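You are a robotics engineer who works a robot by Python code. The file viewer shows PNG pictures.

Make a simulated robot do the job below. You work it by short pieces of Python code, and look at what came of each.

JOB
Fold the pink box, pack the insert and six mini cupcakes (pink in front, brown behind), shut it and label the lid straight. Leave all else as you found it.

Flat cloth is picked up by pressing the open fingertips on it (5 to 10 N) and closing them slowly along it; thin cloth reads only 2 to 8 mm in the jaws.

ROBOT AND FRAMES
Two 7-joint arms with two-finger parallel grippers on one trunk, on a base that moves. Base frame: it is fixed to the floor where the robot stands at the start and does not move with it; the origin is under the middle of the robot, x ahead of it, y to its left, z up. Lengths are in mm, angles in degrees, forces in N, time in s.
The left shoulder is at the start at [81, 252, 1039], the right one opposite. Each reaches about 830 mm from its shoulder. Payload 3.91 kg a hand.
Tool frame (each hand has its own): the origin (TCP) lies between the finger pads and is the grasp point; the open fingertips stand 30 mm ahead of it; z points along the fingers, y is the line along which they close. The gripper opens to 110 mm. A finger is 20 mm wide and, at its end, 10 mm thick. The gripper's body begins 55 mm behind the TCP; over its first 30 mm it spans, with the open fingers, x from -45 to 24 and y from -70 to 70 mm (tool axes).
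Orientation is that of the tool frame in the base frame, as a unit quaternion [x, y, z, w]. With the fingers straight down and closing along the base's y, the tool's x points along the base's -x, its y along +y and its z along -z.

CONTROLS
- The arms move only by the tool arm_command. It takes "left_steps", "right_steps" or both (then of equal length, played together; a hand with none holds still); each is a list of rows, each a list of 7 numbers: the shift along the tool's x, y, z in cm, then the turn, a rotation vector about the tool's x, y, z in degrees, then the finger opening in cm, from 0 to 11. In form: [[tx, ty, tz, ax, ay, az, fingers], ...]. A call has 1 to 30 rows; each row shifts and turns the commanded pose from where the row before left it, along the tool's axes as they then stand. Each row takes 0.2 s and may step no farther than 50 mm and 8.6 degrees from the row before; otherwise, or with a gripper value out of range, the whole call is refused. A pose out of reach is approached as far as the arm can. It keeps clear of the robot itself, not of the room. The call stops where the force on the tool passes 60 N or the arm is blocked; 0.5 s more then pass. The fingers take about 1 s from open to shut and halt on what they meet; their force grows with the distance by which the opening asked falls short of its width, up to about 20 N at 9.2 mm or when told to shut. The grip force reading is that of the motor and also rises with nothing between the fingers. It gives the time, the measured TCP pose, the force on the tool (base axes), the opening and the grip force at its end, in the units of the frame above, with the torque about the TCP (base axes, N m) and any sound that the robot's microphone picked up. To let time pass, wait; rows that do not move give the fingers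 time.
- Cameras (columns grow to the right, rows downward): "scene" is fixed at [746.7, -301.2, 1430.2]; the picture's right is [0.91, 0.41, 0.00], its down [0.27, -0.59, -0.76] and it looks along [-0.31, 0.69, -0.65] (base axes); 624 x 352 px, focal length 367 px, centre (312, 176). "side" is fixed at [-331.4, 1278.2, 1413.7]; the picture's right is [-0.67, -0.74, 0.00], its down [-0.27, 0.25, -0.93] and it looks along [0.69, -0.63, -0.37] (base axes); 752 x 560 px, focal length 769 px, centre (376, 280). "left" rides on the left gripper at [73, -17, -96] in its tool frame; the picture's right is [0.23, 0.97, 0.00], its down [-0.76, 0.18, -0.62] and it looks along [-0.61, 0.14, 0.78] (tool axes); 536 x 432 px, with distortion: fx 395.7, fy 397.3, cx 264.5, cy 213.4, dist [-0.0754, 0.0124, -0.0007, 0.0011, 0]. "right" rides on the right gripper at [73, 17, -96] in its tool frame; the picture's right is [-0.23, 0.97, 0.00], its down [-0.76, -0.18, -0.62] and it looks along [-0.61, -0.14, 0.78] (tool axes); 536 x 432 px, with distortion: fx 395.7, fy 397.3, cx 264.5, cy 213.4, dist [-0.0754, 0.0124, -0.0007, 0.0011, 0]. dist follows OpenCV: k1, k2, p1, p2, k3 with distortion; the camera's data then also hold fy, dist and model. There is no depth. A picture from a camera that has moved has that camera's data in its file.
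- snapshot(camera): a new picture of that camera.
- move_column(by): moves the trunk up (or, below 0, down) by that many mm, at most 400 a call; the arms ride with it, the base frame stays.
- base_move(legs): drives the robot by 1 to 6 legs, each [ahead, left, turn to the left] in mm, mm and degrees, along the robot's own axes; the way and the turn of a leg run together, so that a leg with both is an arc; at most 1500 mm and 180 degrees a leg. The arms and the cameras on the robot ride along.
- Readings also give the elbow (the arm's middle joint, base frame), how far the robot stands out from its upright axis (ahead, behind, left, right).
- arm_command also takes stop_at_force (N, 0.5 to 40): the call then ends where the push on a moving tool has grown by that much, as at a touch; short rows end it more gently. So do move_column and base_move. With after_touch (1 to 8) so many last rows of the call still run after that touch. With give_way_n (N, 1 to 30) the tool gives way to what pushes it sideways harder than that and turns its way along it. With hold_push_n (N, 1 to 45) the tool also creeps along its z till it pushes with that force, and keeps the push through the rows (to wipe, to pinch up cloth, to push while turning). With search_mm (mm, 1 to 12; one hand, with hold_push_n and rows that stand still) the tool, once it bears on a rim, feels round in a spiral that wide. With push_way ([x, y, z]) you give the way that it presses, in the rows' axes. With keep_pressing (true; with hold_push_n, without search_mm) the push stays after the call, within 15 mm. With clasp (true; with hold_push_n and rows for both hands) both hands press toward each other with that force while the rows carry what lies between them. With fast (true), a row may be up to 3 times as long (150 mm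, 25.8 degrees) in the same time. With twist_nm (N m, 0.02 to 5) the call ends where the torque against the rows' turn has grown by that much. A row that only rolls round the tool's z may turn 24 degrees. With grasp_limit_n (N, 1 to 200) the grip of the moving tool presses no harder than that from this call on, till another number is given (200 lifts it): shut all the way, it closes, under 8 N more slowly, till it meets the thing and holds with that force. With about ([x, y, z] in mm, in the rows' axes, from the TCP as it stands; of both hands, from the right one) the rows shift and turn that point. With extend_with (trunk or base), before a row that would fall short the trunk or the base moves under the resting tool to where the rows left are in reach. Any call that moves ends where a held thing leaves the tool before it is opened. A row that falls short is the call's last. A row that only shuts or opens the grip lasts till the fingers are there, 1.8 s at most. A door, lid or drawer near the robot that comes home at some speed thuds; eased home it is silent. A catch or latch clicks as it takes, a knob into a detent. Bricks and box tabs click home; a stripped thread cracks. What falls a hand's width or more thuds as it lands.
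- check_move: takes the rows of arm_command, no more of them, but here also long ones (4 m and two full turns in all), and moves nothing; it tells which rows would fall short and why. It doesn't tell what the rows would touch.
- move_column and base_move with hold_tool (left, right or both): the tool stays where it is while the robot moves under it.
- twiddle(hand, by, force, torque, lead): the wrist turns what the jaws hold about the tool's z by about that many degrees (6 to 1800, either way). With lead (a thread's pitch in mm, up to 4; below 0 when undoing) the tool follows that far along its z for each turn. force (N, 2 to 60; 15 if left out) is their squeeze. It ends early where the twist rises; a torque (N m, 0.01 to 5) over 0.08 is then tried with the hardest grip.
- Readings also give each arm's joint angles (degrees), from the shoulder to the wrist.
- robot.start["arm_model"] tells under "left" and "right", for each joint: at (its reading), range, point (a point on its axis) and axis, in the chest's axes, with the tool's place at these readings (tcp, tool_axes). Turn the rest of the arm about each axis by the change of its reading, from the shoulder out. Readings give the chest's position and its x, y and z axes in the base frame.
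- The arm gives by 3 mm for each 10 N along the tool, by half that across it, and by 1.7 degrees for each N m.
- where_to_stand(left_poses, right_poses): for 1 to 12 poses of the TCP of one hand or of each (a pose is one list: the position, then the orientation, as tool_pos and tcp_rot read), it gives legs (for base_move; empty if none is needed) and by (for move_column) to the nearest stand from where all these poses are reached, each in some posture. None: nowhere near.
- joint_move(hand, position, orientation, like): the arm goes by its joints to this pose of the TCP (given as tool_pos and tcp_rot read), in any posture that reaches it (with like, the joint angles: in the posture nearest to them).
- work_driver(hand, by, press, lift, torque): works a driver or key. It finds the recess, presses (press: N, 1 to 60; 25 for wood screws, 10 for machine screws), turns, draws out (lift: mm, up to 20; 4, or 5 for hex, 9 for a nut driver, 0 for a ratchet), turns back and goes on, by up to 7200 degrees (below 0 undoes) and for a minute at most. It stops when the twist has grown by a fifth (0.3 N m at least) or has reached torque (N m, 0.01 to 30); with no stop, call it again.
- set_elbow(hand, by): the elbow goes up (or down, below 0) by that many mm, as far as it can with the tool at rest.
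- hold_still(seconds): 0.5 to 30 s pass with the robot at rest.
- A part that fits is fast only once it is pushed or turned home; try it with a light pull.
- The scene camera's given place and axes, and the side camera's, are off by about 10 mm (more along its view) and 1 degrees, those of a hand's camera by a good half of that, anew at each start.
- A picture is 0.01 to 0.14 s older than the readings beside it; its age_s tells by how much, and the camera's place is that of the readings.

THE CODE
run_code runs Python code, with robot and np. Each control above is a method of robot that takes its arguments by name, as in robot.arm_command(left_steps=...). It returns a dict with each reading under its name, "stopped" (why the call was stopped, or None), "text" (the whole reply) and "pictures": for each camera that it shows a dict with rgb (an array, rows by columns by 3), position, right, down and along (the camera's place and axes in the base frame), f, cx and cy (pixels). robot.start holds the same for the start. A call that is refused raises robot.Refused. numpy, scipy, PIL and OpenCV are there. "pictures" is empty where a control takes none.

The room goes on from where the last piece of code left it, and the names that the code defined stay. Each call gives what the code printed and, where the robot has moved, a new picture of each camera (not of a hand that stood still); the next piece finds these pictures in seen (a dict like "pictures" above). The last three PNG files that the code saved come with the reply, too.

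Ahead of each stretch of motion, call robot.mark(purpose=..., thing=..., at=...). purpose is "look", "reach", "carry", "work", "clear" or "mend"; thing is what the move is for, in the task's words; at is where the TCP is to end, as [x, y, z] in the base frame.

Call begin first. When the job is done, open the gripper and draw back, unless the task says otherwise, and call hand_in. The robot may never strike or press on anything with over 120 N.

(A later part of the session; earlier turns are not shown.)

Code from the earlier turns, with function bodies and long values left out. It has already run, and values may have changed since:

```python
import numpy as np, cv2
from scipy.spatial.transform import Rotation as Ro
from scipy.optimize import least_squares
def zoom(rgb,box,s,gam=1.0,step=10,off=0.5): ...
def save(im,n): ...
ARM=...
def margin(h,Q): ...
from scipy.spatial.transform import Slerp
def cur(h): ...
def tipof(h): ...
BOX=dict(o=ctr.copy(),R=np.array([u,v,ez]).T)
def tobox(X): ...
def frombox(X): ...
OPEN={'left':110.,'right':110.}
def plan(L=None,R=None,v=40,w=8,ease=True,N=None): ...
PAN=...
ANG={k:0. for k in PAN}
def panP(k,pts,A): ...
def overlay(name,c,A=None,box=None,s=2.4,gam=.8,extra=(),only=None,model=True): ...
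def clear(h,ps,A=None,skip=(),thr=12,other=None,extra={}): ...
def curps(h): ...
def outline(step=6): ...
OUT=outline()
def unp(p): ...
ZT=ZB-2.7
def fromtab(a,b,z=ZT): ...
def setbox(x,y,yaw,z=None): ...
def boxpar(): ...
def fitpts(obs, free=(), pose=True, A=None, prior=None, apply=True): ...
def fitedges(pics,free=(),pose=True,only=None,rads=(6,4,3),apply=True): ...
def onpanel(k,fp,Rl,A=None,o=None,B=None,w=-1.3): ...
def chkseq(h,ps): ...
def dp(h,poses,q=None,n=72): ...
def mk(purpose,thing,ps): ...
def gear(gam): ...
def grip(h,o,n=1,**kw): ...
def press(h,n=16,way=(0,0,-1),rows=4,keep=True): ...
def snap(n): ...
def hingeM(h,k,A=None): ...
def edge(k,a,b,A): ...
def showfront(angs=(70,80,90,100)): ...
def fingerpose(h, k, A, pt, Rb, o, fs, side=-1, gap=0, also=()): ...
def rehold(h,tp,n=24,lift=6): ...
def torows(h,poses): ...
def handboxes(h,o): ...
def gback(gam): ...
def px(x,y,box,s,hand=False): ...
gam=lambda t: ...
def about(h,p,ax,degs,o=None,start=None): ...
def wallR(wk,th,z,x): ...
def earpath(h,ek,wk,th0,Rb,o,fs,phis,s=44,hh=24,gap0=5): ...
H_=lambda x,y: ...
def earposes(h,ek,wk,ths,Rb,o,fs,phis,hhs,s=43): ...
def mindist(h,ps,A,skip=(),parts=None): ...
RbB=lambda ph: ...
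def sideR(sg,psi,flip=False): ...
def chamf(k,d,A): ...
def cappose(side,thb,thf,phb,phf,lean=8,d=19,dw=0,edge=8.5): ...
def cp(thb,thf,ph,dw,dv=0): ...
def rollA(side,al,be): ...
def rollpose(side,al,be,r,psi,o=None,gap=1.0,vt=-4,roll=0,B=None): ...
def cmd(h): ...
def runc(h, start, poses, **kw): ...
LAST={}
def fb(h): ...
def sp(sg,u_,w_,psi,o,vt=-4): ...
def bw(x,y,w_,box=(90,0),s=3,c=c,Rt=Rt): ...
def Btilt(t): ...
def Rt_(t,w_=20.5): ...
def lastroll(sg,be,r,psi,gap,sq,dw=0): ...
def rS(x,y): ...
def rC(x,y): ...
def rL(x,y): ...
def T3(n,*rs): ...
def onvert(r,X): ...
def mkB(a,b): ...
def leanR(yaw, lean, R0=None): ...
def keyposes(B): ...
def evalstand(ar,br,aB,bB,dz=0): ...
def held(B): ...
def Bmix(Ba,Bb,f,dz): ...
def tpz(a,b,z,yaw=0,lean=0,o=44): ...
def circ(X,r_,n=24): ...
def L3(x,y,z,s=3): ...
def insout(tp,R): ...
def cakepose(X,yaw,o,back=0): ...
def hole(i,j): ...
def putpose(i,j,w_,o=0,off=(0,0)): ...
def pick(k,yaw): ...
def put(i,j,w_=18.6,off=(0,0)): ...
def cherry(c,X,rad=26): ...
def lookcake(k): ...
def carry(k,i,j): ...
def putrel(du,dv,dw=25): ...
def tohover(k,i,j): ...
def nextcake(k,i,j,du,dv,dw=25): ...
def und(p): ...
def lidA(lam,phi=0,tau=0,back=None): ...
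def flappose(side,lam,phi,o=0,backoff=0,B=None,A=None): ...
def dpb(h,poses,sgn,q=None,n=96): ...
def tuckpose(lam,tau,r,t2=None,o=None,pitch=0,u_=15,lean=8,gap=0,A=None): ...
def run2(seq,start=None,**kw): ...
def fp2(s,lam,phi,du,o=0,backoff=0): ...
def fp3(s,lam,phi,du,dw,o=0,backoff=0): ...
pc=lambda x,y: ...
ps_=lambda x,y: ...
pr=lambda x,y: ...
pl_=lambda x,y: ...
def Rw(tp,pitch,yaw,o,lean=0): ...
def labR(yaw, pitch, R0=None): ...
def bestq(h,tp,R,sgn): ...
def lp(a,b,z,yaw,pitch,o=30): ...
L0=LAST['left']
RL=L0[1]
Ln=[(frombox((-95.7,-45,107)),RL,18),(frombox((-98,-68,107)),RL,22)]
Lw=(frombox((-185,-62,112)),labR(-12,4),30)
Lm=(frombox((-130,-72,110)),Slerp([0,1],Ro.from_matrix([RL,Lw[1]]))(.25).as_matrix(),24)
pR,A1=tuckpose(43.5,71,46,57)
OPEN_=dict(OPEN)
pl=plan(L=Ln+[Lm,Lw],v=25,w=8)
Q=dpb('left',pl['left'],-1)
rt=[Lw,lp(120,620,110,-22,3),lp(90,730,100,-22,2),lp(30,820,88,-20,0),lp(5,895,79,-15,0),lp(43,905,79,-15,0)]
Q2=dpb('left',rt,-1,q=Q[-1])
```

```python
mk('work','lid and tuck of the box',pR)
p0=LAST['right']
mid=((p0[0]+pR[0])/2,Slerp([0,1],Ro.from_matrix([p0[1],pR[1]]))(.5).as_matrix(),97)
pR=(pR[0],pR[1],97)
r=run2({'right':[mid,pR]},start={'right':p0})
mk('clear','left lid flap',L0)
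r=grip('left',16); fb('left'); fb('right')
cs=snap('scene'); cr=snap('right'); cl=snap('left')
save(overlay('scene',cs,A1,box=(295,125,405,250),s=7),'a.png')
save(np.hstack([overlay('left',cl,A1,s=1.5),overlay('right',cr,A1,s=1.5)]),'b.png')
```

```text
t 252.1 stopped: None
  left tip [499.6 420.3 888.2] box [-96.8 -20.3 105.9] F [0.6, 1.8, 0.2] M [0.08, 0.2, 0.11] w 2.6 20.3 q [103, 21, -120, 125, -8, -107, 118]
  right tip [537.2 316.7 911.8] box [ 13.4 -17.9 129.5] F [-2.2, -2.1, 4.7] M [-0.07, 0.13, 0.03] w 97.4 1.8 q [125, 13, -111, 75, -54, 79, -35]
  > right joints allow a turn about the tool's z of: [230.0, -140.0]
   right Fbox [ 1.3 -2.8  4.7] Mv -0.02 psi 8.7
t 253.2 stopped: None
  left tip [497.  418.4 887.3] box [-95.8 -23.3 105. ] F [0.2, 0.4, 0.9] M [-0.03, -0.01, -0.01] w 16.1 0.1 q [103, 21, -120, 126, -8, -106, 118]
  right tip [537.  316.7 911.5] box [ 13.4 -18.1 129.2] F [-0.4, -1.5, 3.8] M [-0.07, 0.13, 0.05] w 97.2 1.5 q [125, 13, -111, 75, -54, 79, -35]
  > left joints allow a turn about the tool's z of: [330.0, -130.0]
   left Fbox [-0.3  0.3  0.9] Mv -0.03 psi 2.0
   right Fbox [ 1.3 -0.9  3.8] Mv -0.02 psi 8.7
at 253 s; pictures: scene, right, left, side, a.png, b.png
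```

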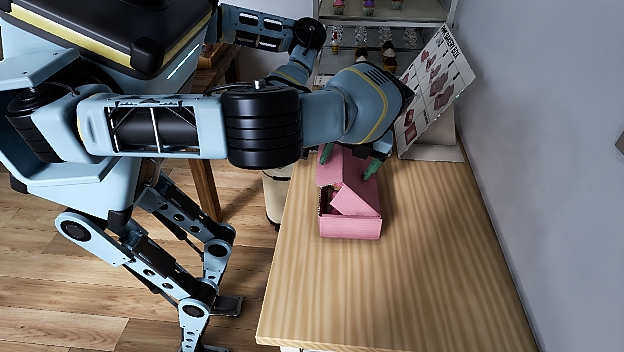

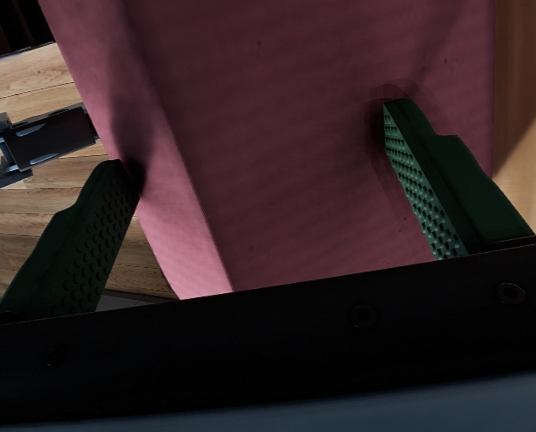

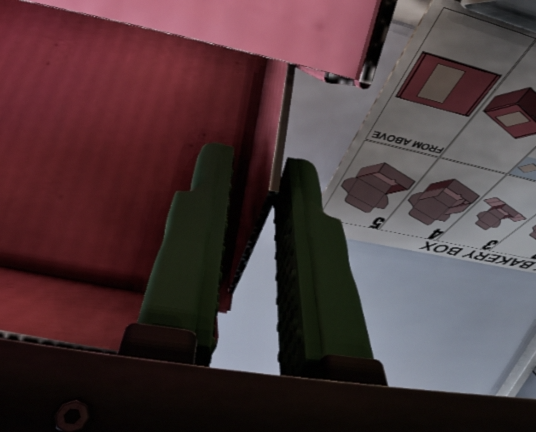

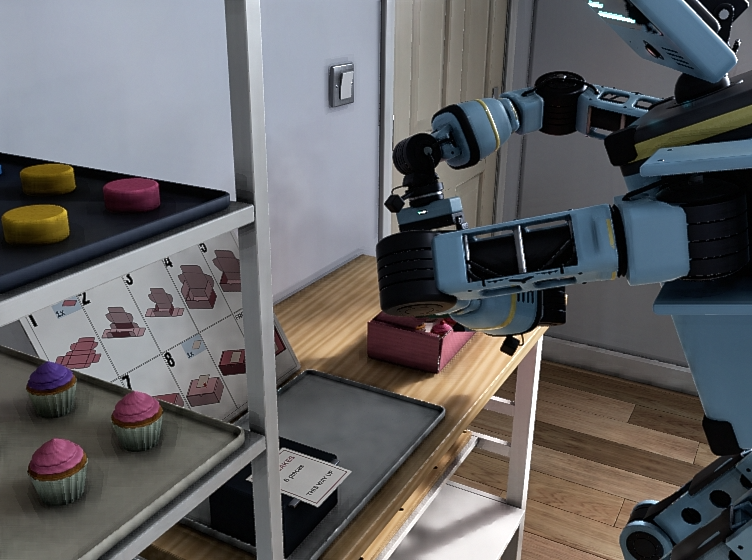

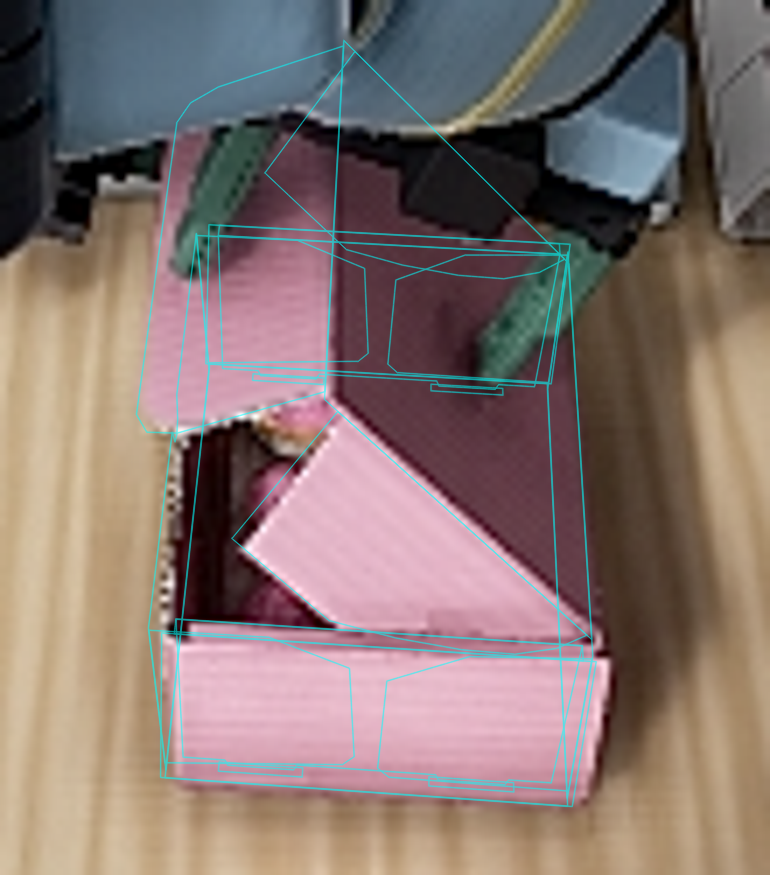

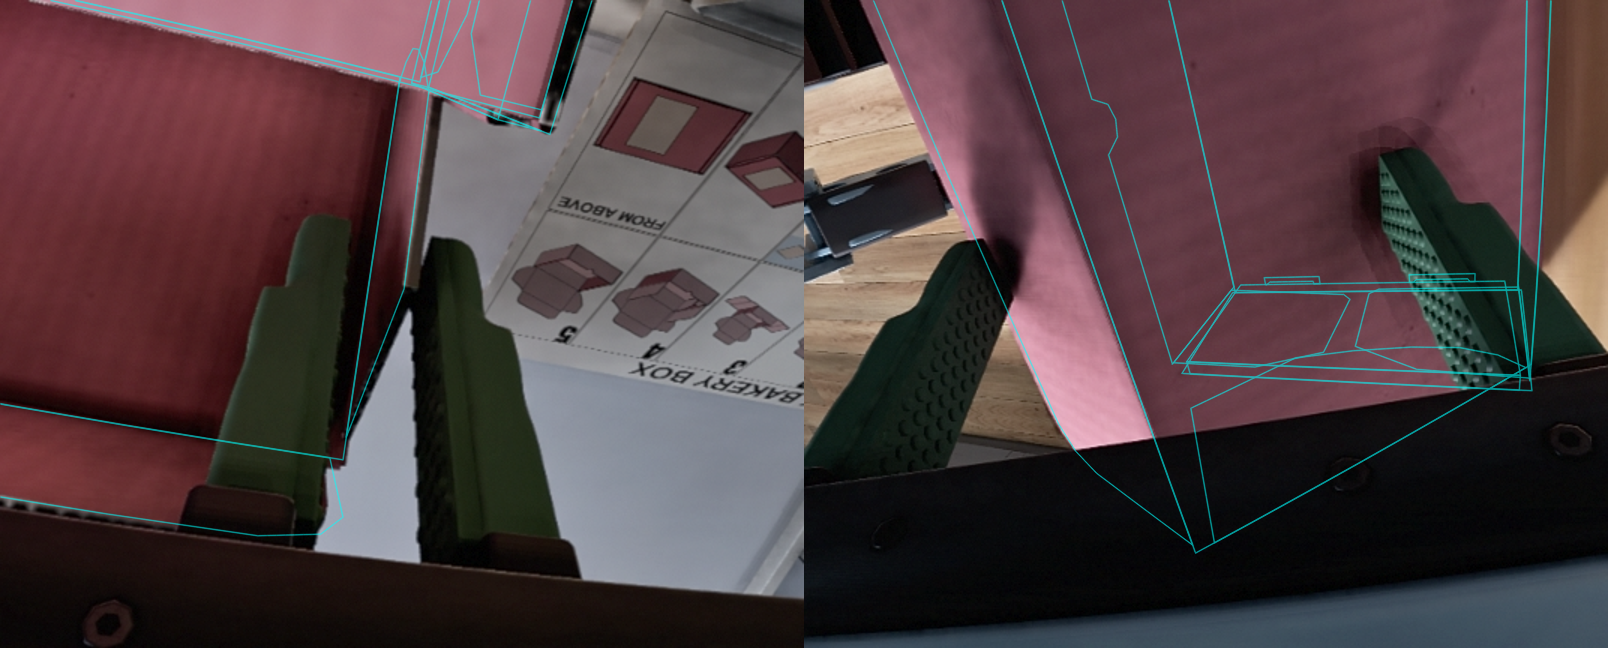

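```python
pl=plan(L=Ln+[Lm,Lw],v=25,w=8)
mk('clear','left lid flap',Lw)
r=run2(pl,start={'left':L0}); fb('right')
cs=snap('scene'); cr=snap('right'); cl=snap('left')
save(overlay('left',cl,A1,s=2.2),'b.png')
```

```text
t 256.7 stopped: None
  left tip [432.4 491.8 894.5] box [-186.1  -60.9  112.2] F [0.3, -0.4, -0.6] M [-0.03, 0.01, 0.01] w 29.9 0.0 q [92, 50, -124, 135, -48, -87, 21]
  right tip [537.1 317.2 911.5] box [ 12.9 -17.8 129.2] F [-1.8, -0.7, 3.6] M [-0.04, 0.07, -0.01] w 97.2 1.2 q [125, 13, -111, 75, -54, 78, -35]
  > left joints allow a turn about the tool's z of: [200.0, -170.0]
   left Fbox [ 0.5  0.2 -0.6] Mv -0.03 psi -72.0
   right Fbox [ 0.1 -1.9  3.6] Mv -0.02 psi 8.8
at 257 s; pictures: scene, left, side, b.png
```

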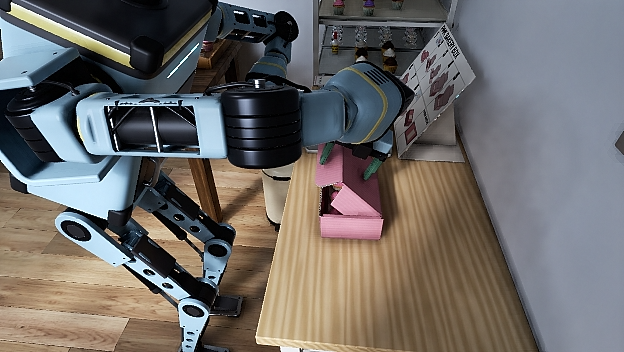

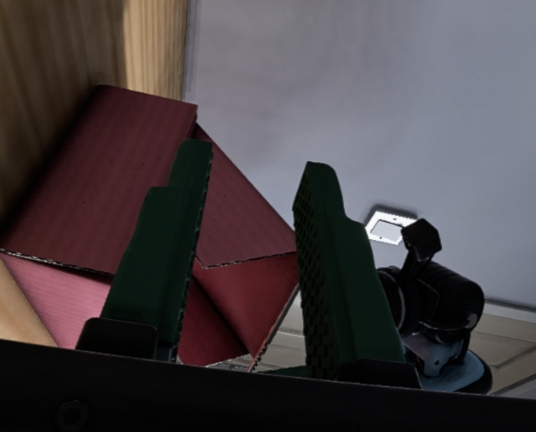

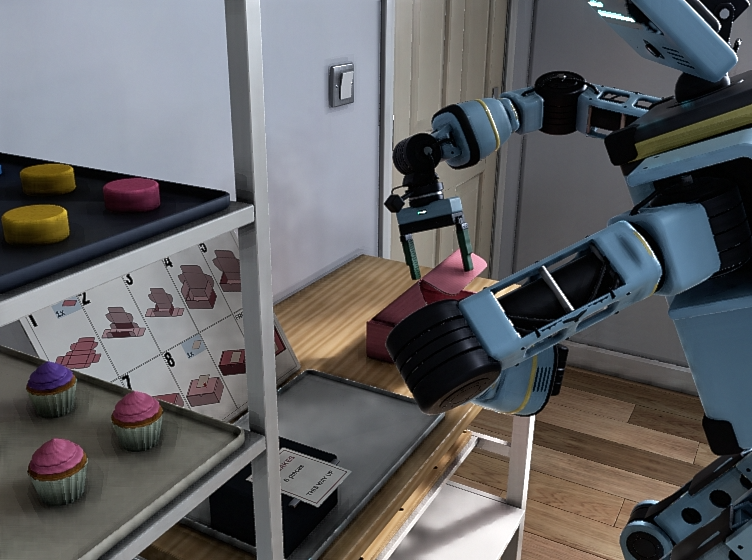

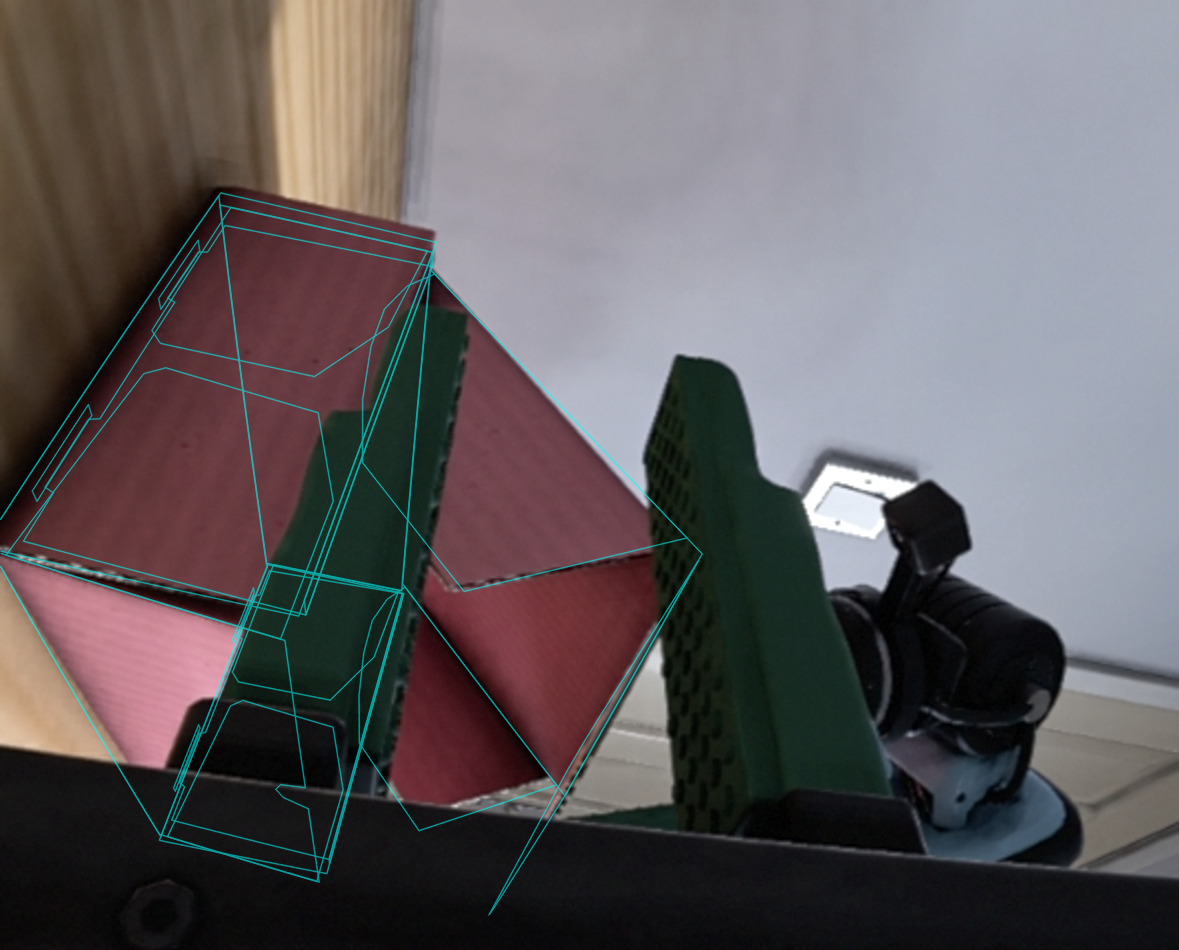

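```python
cd=snap('side')
ANG.update({'flL':87,'flR':88,'tuck':71})
fitedges([('scene',cs),('left',cl),('right',cr),('side',cd)],free=('lid','tuck','back','front'),apply=False)
save(overlay('scene',cs,ANG,box=(295,125,405,250),s=7,model=False),'a.png')
save(overlay('side',cd,ANG,box=(350,220,510,380),s=6),'b.png')
print(len(OUT),set(o[0] for o in OUT))
```

```text
box [552.9 333.8 -70. ] tab [165.7 352.2] yaw/table 1.2 {'lid': np.float64(49.3), 'tuck': np.float64(61.8), 'back': np.float64(86.6), 'front': np.float64(72.3)} [87, 25, 18, 35] med res 0.46
262 {'feR', 'flR', 'front', 'beL', 'beR', 'lid', 'inR', 'feL', 'outL', 'tuck', 'inL', 'flL', 'outR'}
at 257 s; pictures: a.png, b.png
```

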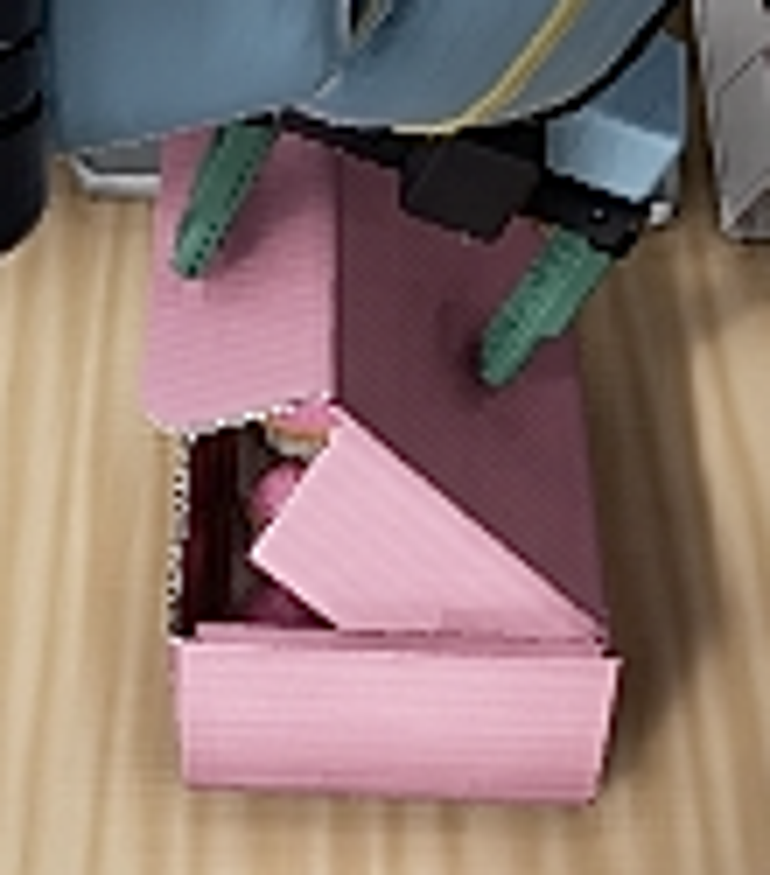

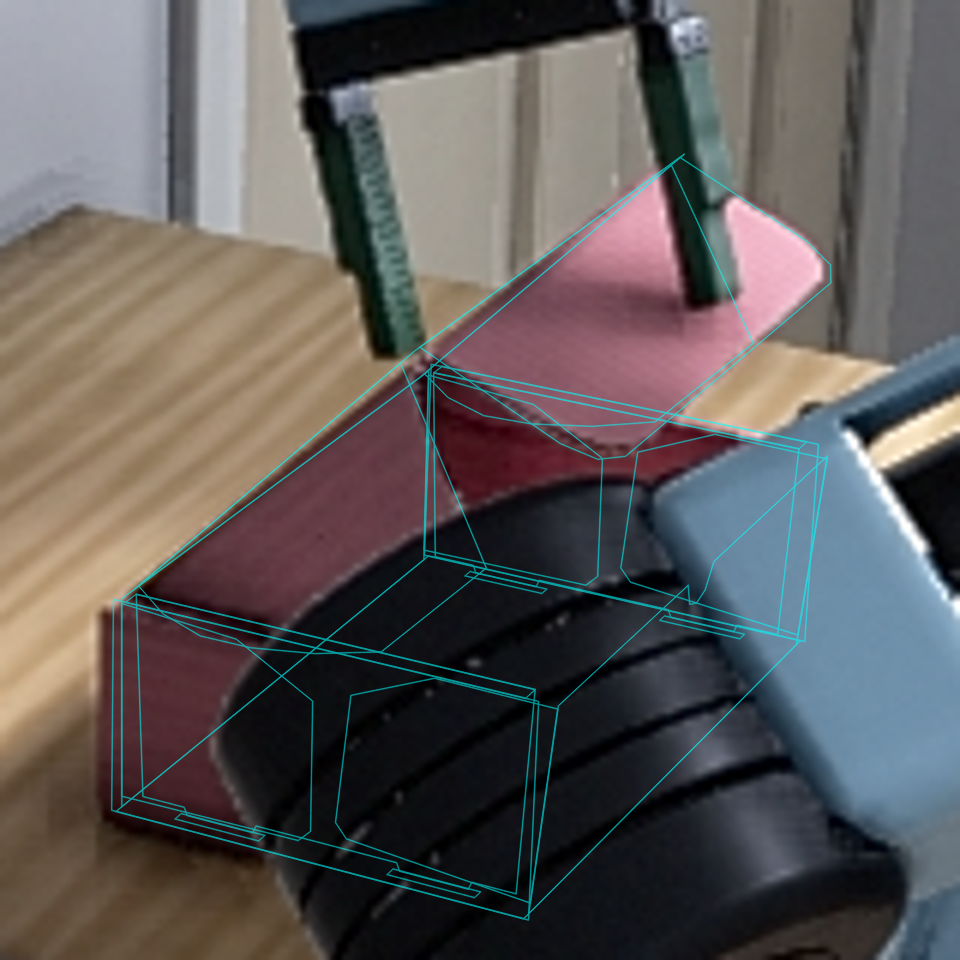

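```python
print(PAN['outR'],PAN['outL'],PAN['topR'])
bs=(295,125,405,250); bd=(350,220,510,380); b0_=(0,0,536,432)
oR=PAN['outR'][3]; print(panP('outR',oR,ANG).round(1)); print(panP('outL',PAN['outL'][3],ANG).round(1))
```

```text
('base', (107.5, 0), (0, -1), [(107.5, -68), (176.5, -68), (176.5, 68), (107.5, 68)]) ('base', (-107.5, 0), (0, 1), [(-107.5, -68), (-176.5, -68), (-176.5, 68), (-107.5, 68)]) ('outR', (176.5, 0), (0, -1), [(176.5, -64), (183, -64), (183, 64), (176.5, 64)])
[[107.5 -68.    0. ]
 [107.5 -68.   69. ]
 [107.5  68.   69. ]
 [107.5  68.    0. ]]
[[-107.5  -68.     0. ]
 [-107.5  -68.    69. ]
 [-107.5   68.    69. ]
 [-107.5   68.     0. ]]
at 257 s; pictures: none, as the robot has not moved
```

```python
obs=[('scene',cs,'lid',(97,263),px(333,398,bs,7)),('scene',cs,'flR',(156.5,238),px(248,553,bs,7)),('scene',cs,'lid',(97,134.5),px(606,640,bs,7)),
('scene',cs,'outR',(177,68,-1.2),px(621,660,bs,7)),('scene',cs,'outR',(177,-68,-1.2),px(177,642,bs,7)),('scene',cs,'outR',(107.5,-68,-1.2),px(186,787,bs,7)),('scene',cs,'outR',(107.5,68,-1.2),px(597,803,bs,7)),
('scene',cs,'front',(104,-134),px(172,634,bs,7)),('scene',cs,'tuck',(89,321.5),px(148,422,bs,7)),
('left',cl,'outL',(-107.5,68,-1.2),px(222,186,b0_,2.2,True)),('left',cl,'outL',(-177,68,-1.2),px(434,232,b0_,2.2,True)),('left',cl,'flL',(-156.5,238),px(450,588,b0_,2.2,True)),
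('side',cd,'outL',(-177,68,-1.2),px(100,608,bd,6)),('side',cd,'outL',(-107.5,68,-1.2),px(104,815,bd,6)),('side',cd,'lid',(97,263),px(678,160,bd,6)),('side',cd,'tuck',(89,321.5),px(829,270,bd,6))]
BOX_old=dict(BOX)
fitpts(obs,free=('lid','tuck','back','front','flL','flR'))
save(overlay('scene',cs,ANG,box=bs,s=7),'a.png')
save(np.hstack([overlay('left',cl,ANG,s=1.5),overlay('right',cr,ANG,s=1.5)]),'b.png')
print(tobox(tipof('right')),tobox(LAST['right'][0]),clear('right',curps('right'),ANG,thr=8))
```

```text
box [553.3 336.3 -69.7] tab [167.  354.4] yaw/table 1.5 {'lid': np.float64(44.6), 'tuck': np.float64(66.3), 'back': np.float64(90.6), 'front': np.float64(85.9), 'flL': np.float64(86.6), 'flR': np.float64(88.5)} res [-0.2  1.3 -0.6 -0.   0.1 -0.6 -0.5 -0.   0.7 -0.3 -0.9 -0.2 -0.7  0.4 -0.  -0.1  0.1  2.  -0.9 -1.4  2.2  0.5  0.1  0.   1.  -1.2  0.  -0.3 -0.1 -0.1  0.1
 -1.5]
[ 12.3 -21.8 129.2] [ 14.4 -21.5 126.8] ['tip+/lid -0', 'tip-/tuck 3']
at 257 s; pictures: a.png, b.png
```

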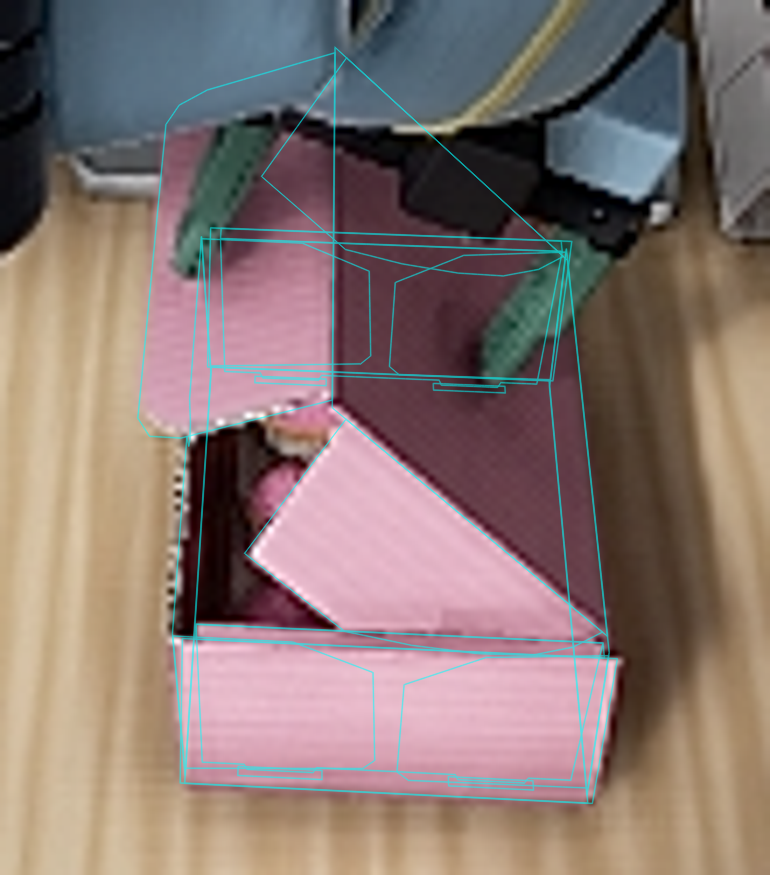

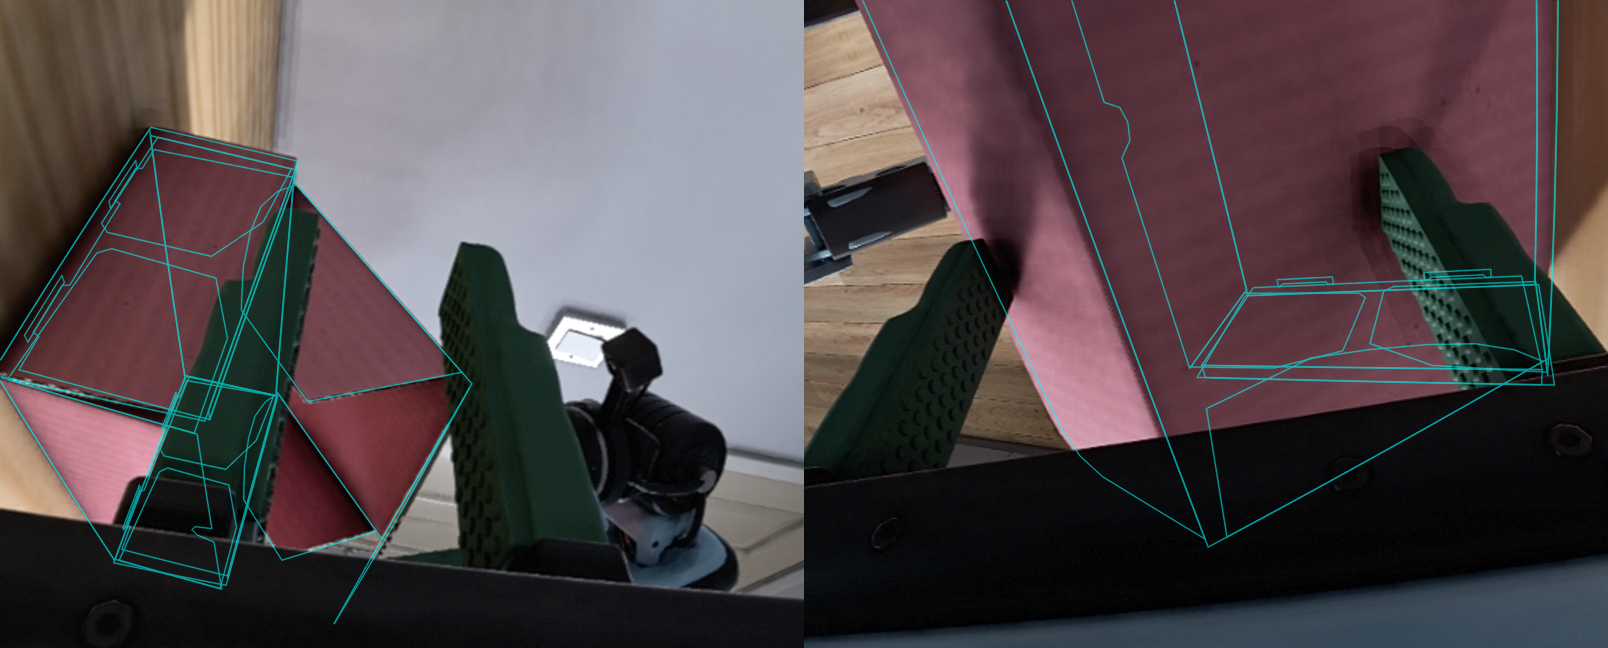

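```python
ANG['back']=90.0; ANG['lid']=44.6; ANG['tuck']=65.5
tp=tipof('right'); Rb=BOX['R'].T@cur('right')[1]; pit=np.degrees(np.arctan2(Rb[2,1],Rb[1,1]))
def rs(x):
    p,A=tuckpose(44.6,x[0],x[1],x[2],gap=x[3]); R_=BOX['R'].T@p[1]
    return np.r_[(BOX['R'].T@(p[0]-tp))[1:],p[2]-97.2,np.degrees(np.arctan2(R_[2,1],R_[1,1]))-pit]
s_=least_squares(rs,[66,45,60,0]); print(s_.x,s_.fun,pit)
for lam,tau in [(44.6,68),(46,78),(48,88),(51.5,97),(56,103),(61,105),(66,104)]:
    p,A=tuckpose(lam,tau,44,60,u_=14.4); R_=BOX['R'].T@p[1]
    print(lam,tau,tobox(p[0]),'o %.1f'%p[2],'pitch %.1f'%np.degrees(np.arctan2(R_[2,1],R_[1,1])),'tuck tip',panP('tuck',[(0,326)],A)[0].round(1),clear('right',p,A,thr=10),bestq('right',p[0],p[1],1))
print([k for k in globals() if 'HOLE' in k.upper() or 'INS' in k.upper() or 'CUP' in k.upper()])
```

```text
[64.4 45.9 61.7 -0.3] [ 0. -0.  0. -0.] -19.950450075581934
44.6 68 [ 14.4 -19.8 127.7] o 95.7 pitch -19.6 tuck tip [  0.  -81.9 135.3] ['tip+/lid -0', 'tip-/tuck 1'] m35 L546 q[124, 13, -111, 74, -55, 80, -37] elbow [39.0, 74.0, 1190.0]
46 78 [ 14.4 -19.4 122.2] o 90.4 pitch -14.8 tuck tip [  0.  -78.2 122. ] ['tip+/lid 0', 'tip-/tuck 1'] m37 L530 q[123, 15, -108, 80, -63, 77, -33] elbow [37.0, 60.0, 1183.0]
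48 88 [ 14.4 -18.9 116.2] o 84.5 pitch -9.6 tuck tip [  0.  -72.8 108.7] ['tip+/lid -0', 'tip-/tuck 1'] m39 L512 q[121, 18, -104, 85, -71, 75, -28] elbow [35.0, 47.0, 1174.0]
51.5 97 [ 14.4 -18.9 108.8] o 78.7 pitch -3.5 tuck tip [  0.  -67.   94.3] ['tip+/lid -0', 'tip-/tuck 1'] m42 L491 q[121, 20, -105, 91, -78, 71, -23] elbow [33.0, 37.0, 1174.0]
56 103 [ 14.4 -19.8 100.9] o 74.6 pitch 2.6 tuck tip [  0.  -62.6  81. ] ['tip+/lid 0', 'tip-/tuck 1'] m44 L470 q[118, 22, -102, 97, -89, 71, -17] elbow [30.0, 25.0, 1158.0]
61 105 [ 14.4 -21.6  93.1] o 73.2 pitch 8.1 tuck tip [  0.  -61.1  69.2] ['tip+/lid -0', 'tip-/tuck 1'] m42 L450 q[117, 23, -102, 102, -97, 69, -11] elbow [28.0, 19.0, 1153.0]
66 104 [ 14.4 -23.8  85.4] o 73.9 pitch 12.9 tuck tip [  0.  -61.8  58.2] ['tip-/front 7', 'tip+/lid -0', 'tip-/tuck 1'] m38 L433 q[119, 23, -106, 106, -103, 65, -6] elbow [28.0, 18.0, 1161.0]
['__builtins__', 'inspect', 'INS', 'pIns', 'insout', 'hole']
at 257 s; pictures: none, as the robot has not moved
```

```python
from scipy.optimize import brentq
RC,T2=45.9,61.7
def lamof(tau): return float(np.interp(tau,[64,78,88,97,103,105],[44.6,46,48,51.5,56,61]))
def wpose(lam,tau,off=(0,.5,-2.4),o=None,r=None,t2=None):
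    p,A=tuckpose(lam,tau,r or RC,t2 or T2,u_=14.4); return (p[0]+BOX['R']@np.array(off,float),p[1],p[2] if o is None else o),A
seq=[]
for o in (93.5,90,86.5,83):
    tau=brentq(lambda t:wpose(lamof(t),t)[0][2]-o-.5,60,110); p,A2=wpose(lamof(tau),tau,o=o); seq.append(p); print(o,round(tau,1),round(lamof(tau),1),tobox(p[0]))
mk('work','tuck flap of the lid',seq[-1])
r=run2({'right':seq},start={'right':LAST['right']})
def look3(A):
    global cs,cr,cl,cd
    cs=snap('scene'); cr=snap('right'); cl=snap('left'); cd=snap('side')
    save(overlay('scene',cs,A,box=bs,s=7),'a.png')
    save(np.hstack([overlay('left',cl,A,s=1.5),overlay('right',cr,A,s=1.5)]),'b.png')
look3(A2)
```

```text
93.5 71.1 45.3 [ 14.4 -21.  123.3]
90 77.4 45.9 [ 14.4 -20.4 120.1]
86.5 83.4 47.1 [ 14.4 -20.1 116.4]
83 89.0 48.4 [ 14.4 -19.7 112.8]
t 257.9 stopped: None
  left tip [432.6 491.7 894.1] box [-187.6  -59.3  111.8] F [-0.2, -0.5, -0.1] M [0.01, -0.05, -0.03] w 29.9 0.1 q [92, 50, -124, 135, -48, -87, 21]
  right tip [538.7 316.  897.3] box [ 13.9 -20.8 115. ] F [-1.7, 0.2, 2.2] M [-0.04, 0.09, 0.0] w 83.0 0.9 q [129, 16, -115, 88, -65, 66, -29]
  > right joints allow a turn about the tool's z of: [220.0, -140.0]
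   right Fbox [-0.8 -1.5  2.2] Mv -0.01 psi 8.1
at 258 s; pictures: scene, right, side, a.png, b.png
```

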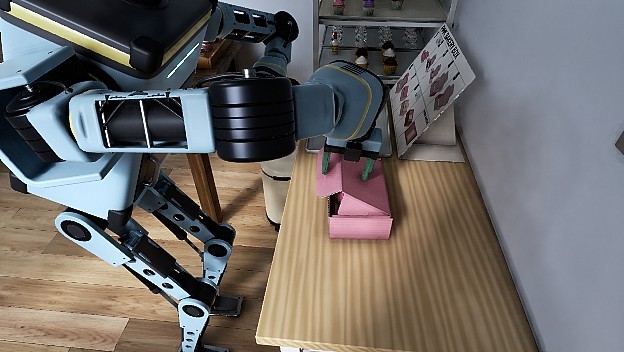

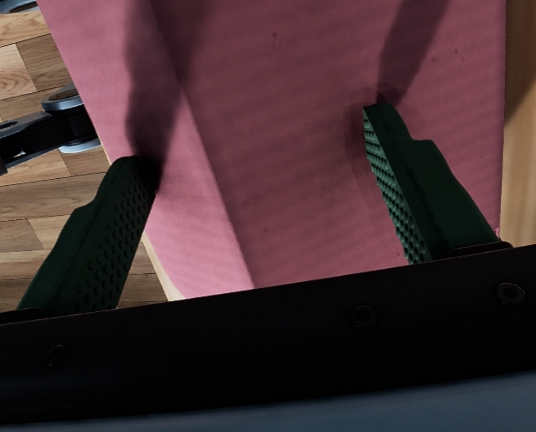

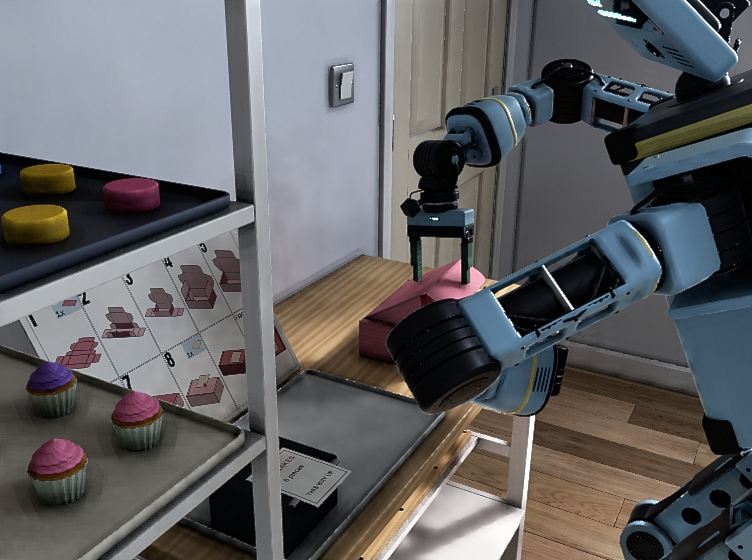

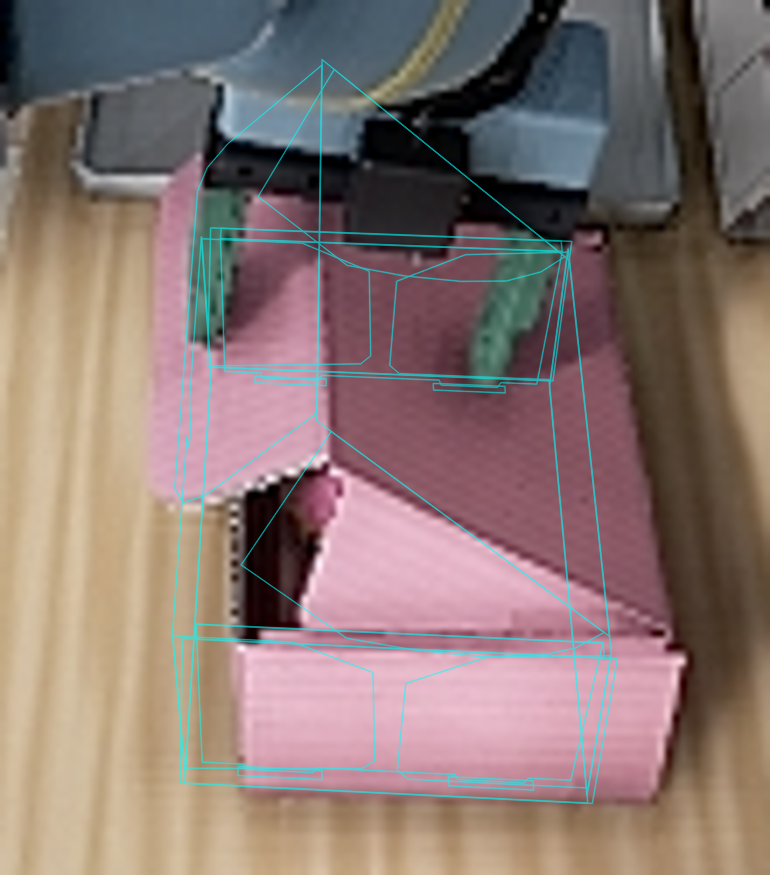

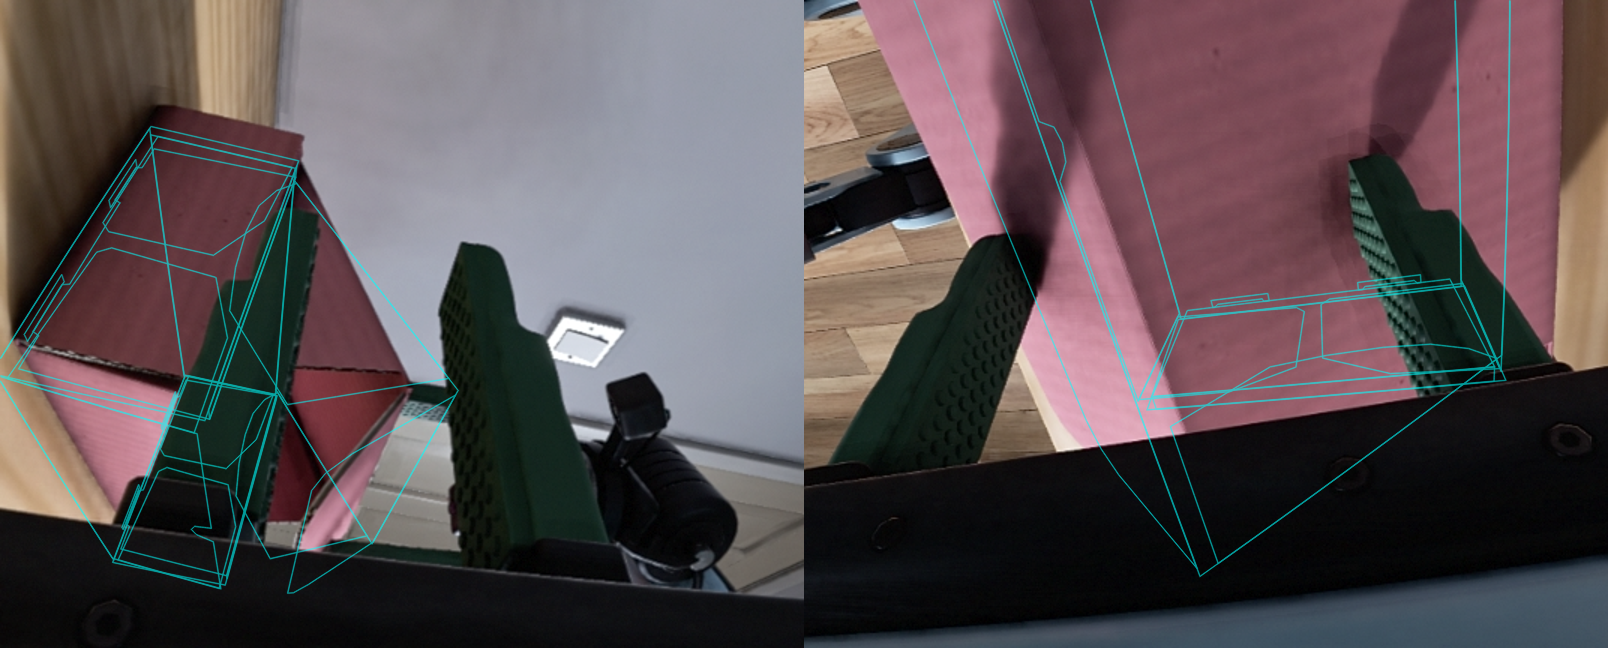

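```python
ANG.update({'lid':59,'tuck':60})
setbox(*(boxpar()+np.r_[(BOX['R']@[0,19,0])[:2],0]))
obs=[('scene',cs,'lid',(97,263),px(331,462,bs,7)),('scene',cs,'lid',(97,134.5),px(668,633,bs,7)),
('scene',cs,'outR',(177,68,-1.2),px(686,655,bs,7)),('scene',cs,'outR',(177,-68,-1.2),px(238,648,bs,7)),('scene',cs,'outR',(107.5,-68,-1.2),px(243,790,bs,7)),('scene',cs,'outR',(107.5,68,-1.2),px(655,803,bs,7)),
('scene',cs,'front',(104,-134),px(233,640,bs,7)),('scene',cs,'tuck',(89,321.5),px(152,492,bs,7)),
('left',cl,'outL',(-107.5,68,-1.2),px(158,105,b0_,1.5,True)),('left',cl,'outL',(-177,68,-1.2),px(304,136,b0_,1.5,True)),('left',cl,'outL',(-107.5,-68,-1.2),px(18,343,b0_,1.5,True)),('left',cl,'lid',(-97,263),px(412,393,b0_,1.5,True))]
fitpts(obs,free=('lid','tuck','back','front'))
save(overlay('scene',cs,ANG,box=(300,130,410,255),s=7),'a.png')
save(np.hstack([overlay('left',cl,ANG,box=(0,40,340,380),s=2.4),overlay('right',cr,ANG,box=(0,0,536,340),s=2.4)]),'b.png')
save(overlay('side',cd,ANG,box=bd,s=6),'c.png')
p=curps('right'); y=BOX['R'].T@p[1][:,1]; c=tobox(p[0]); print(c,'front',c-y*p[2]/2,'rear',c+y*p[2]/2,clear('right',p,ANG,thr=12))
print('ridge',panP('lid',[(0,263)],ANG),'edge',panP('tuck',[(0,326)],ANG),'wall',panP('front',[(50,-134)],ANG))
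```

```text
box [570.4 341.9 -67.4] tab [184.9 354.2] yaw/table 3.8 {'lid': np.float64(53.5), 'tuck': np.float64(52.0), 'back': np.float64(94.2), 'front': np.float64(83.7)} res [-0.4  0.9 -0.8  0.2  0.4  0.5  2.   0.4  0.5  0.9  0.7  0.2  0.   0.7 -1.   0.5  1.9 -0.6  1.5  1.4 -2.6 -0.1  0.3 -0.7]
[ 11.7 -39.2 115. ] front [ 10.  -80.3 120.3] rear [ 13.4   2.  109.8] ['tip+/lid 1', 'tip-/tuck -3']
ridge [[  0.  -47.1 136.5]] edge [[   0.  -106.4  115.3]] wall [[ 50.  -73.9  67.1]]
at 258 s; pictures: a.png, c.png
```

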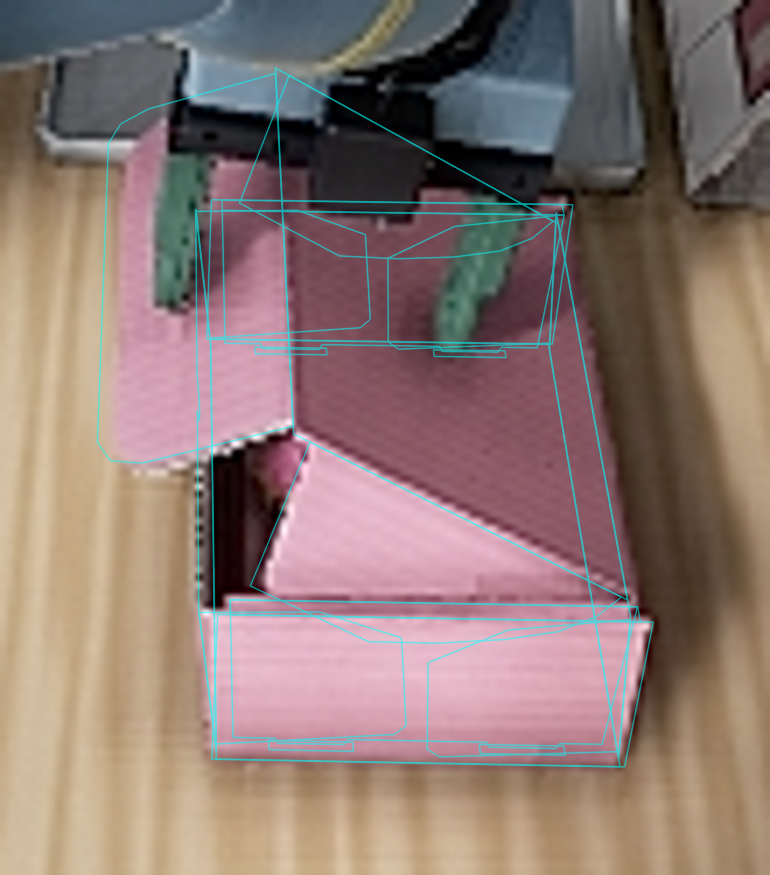

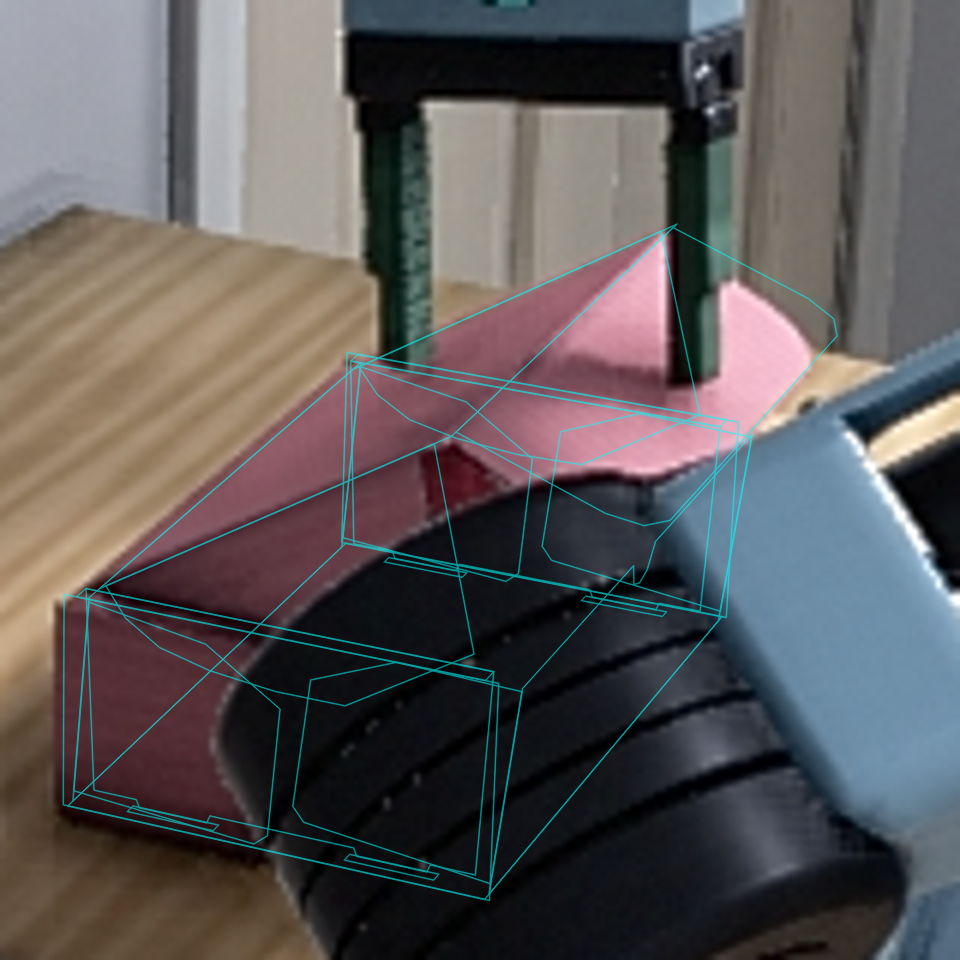

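```python
save(zoom(cl['rgb'],(0,50,320,380),3,gam=.7,step=20),'a.png')
save(zoom(cr['rgb'],(0,0,536,330),2,gam=.7,step=20),'b.png')
save(zoom(cs['rgb'],(305,140,400,245),9,gam=.9,step=10,off=0),'c.png')
```

```text
at 258 s; pictures: a.png, b.png, c.png
```

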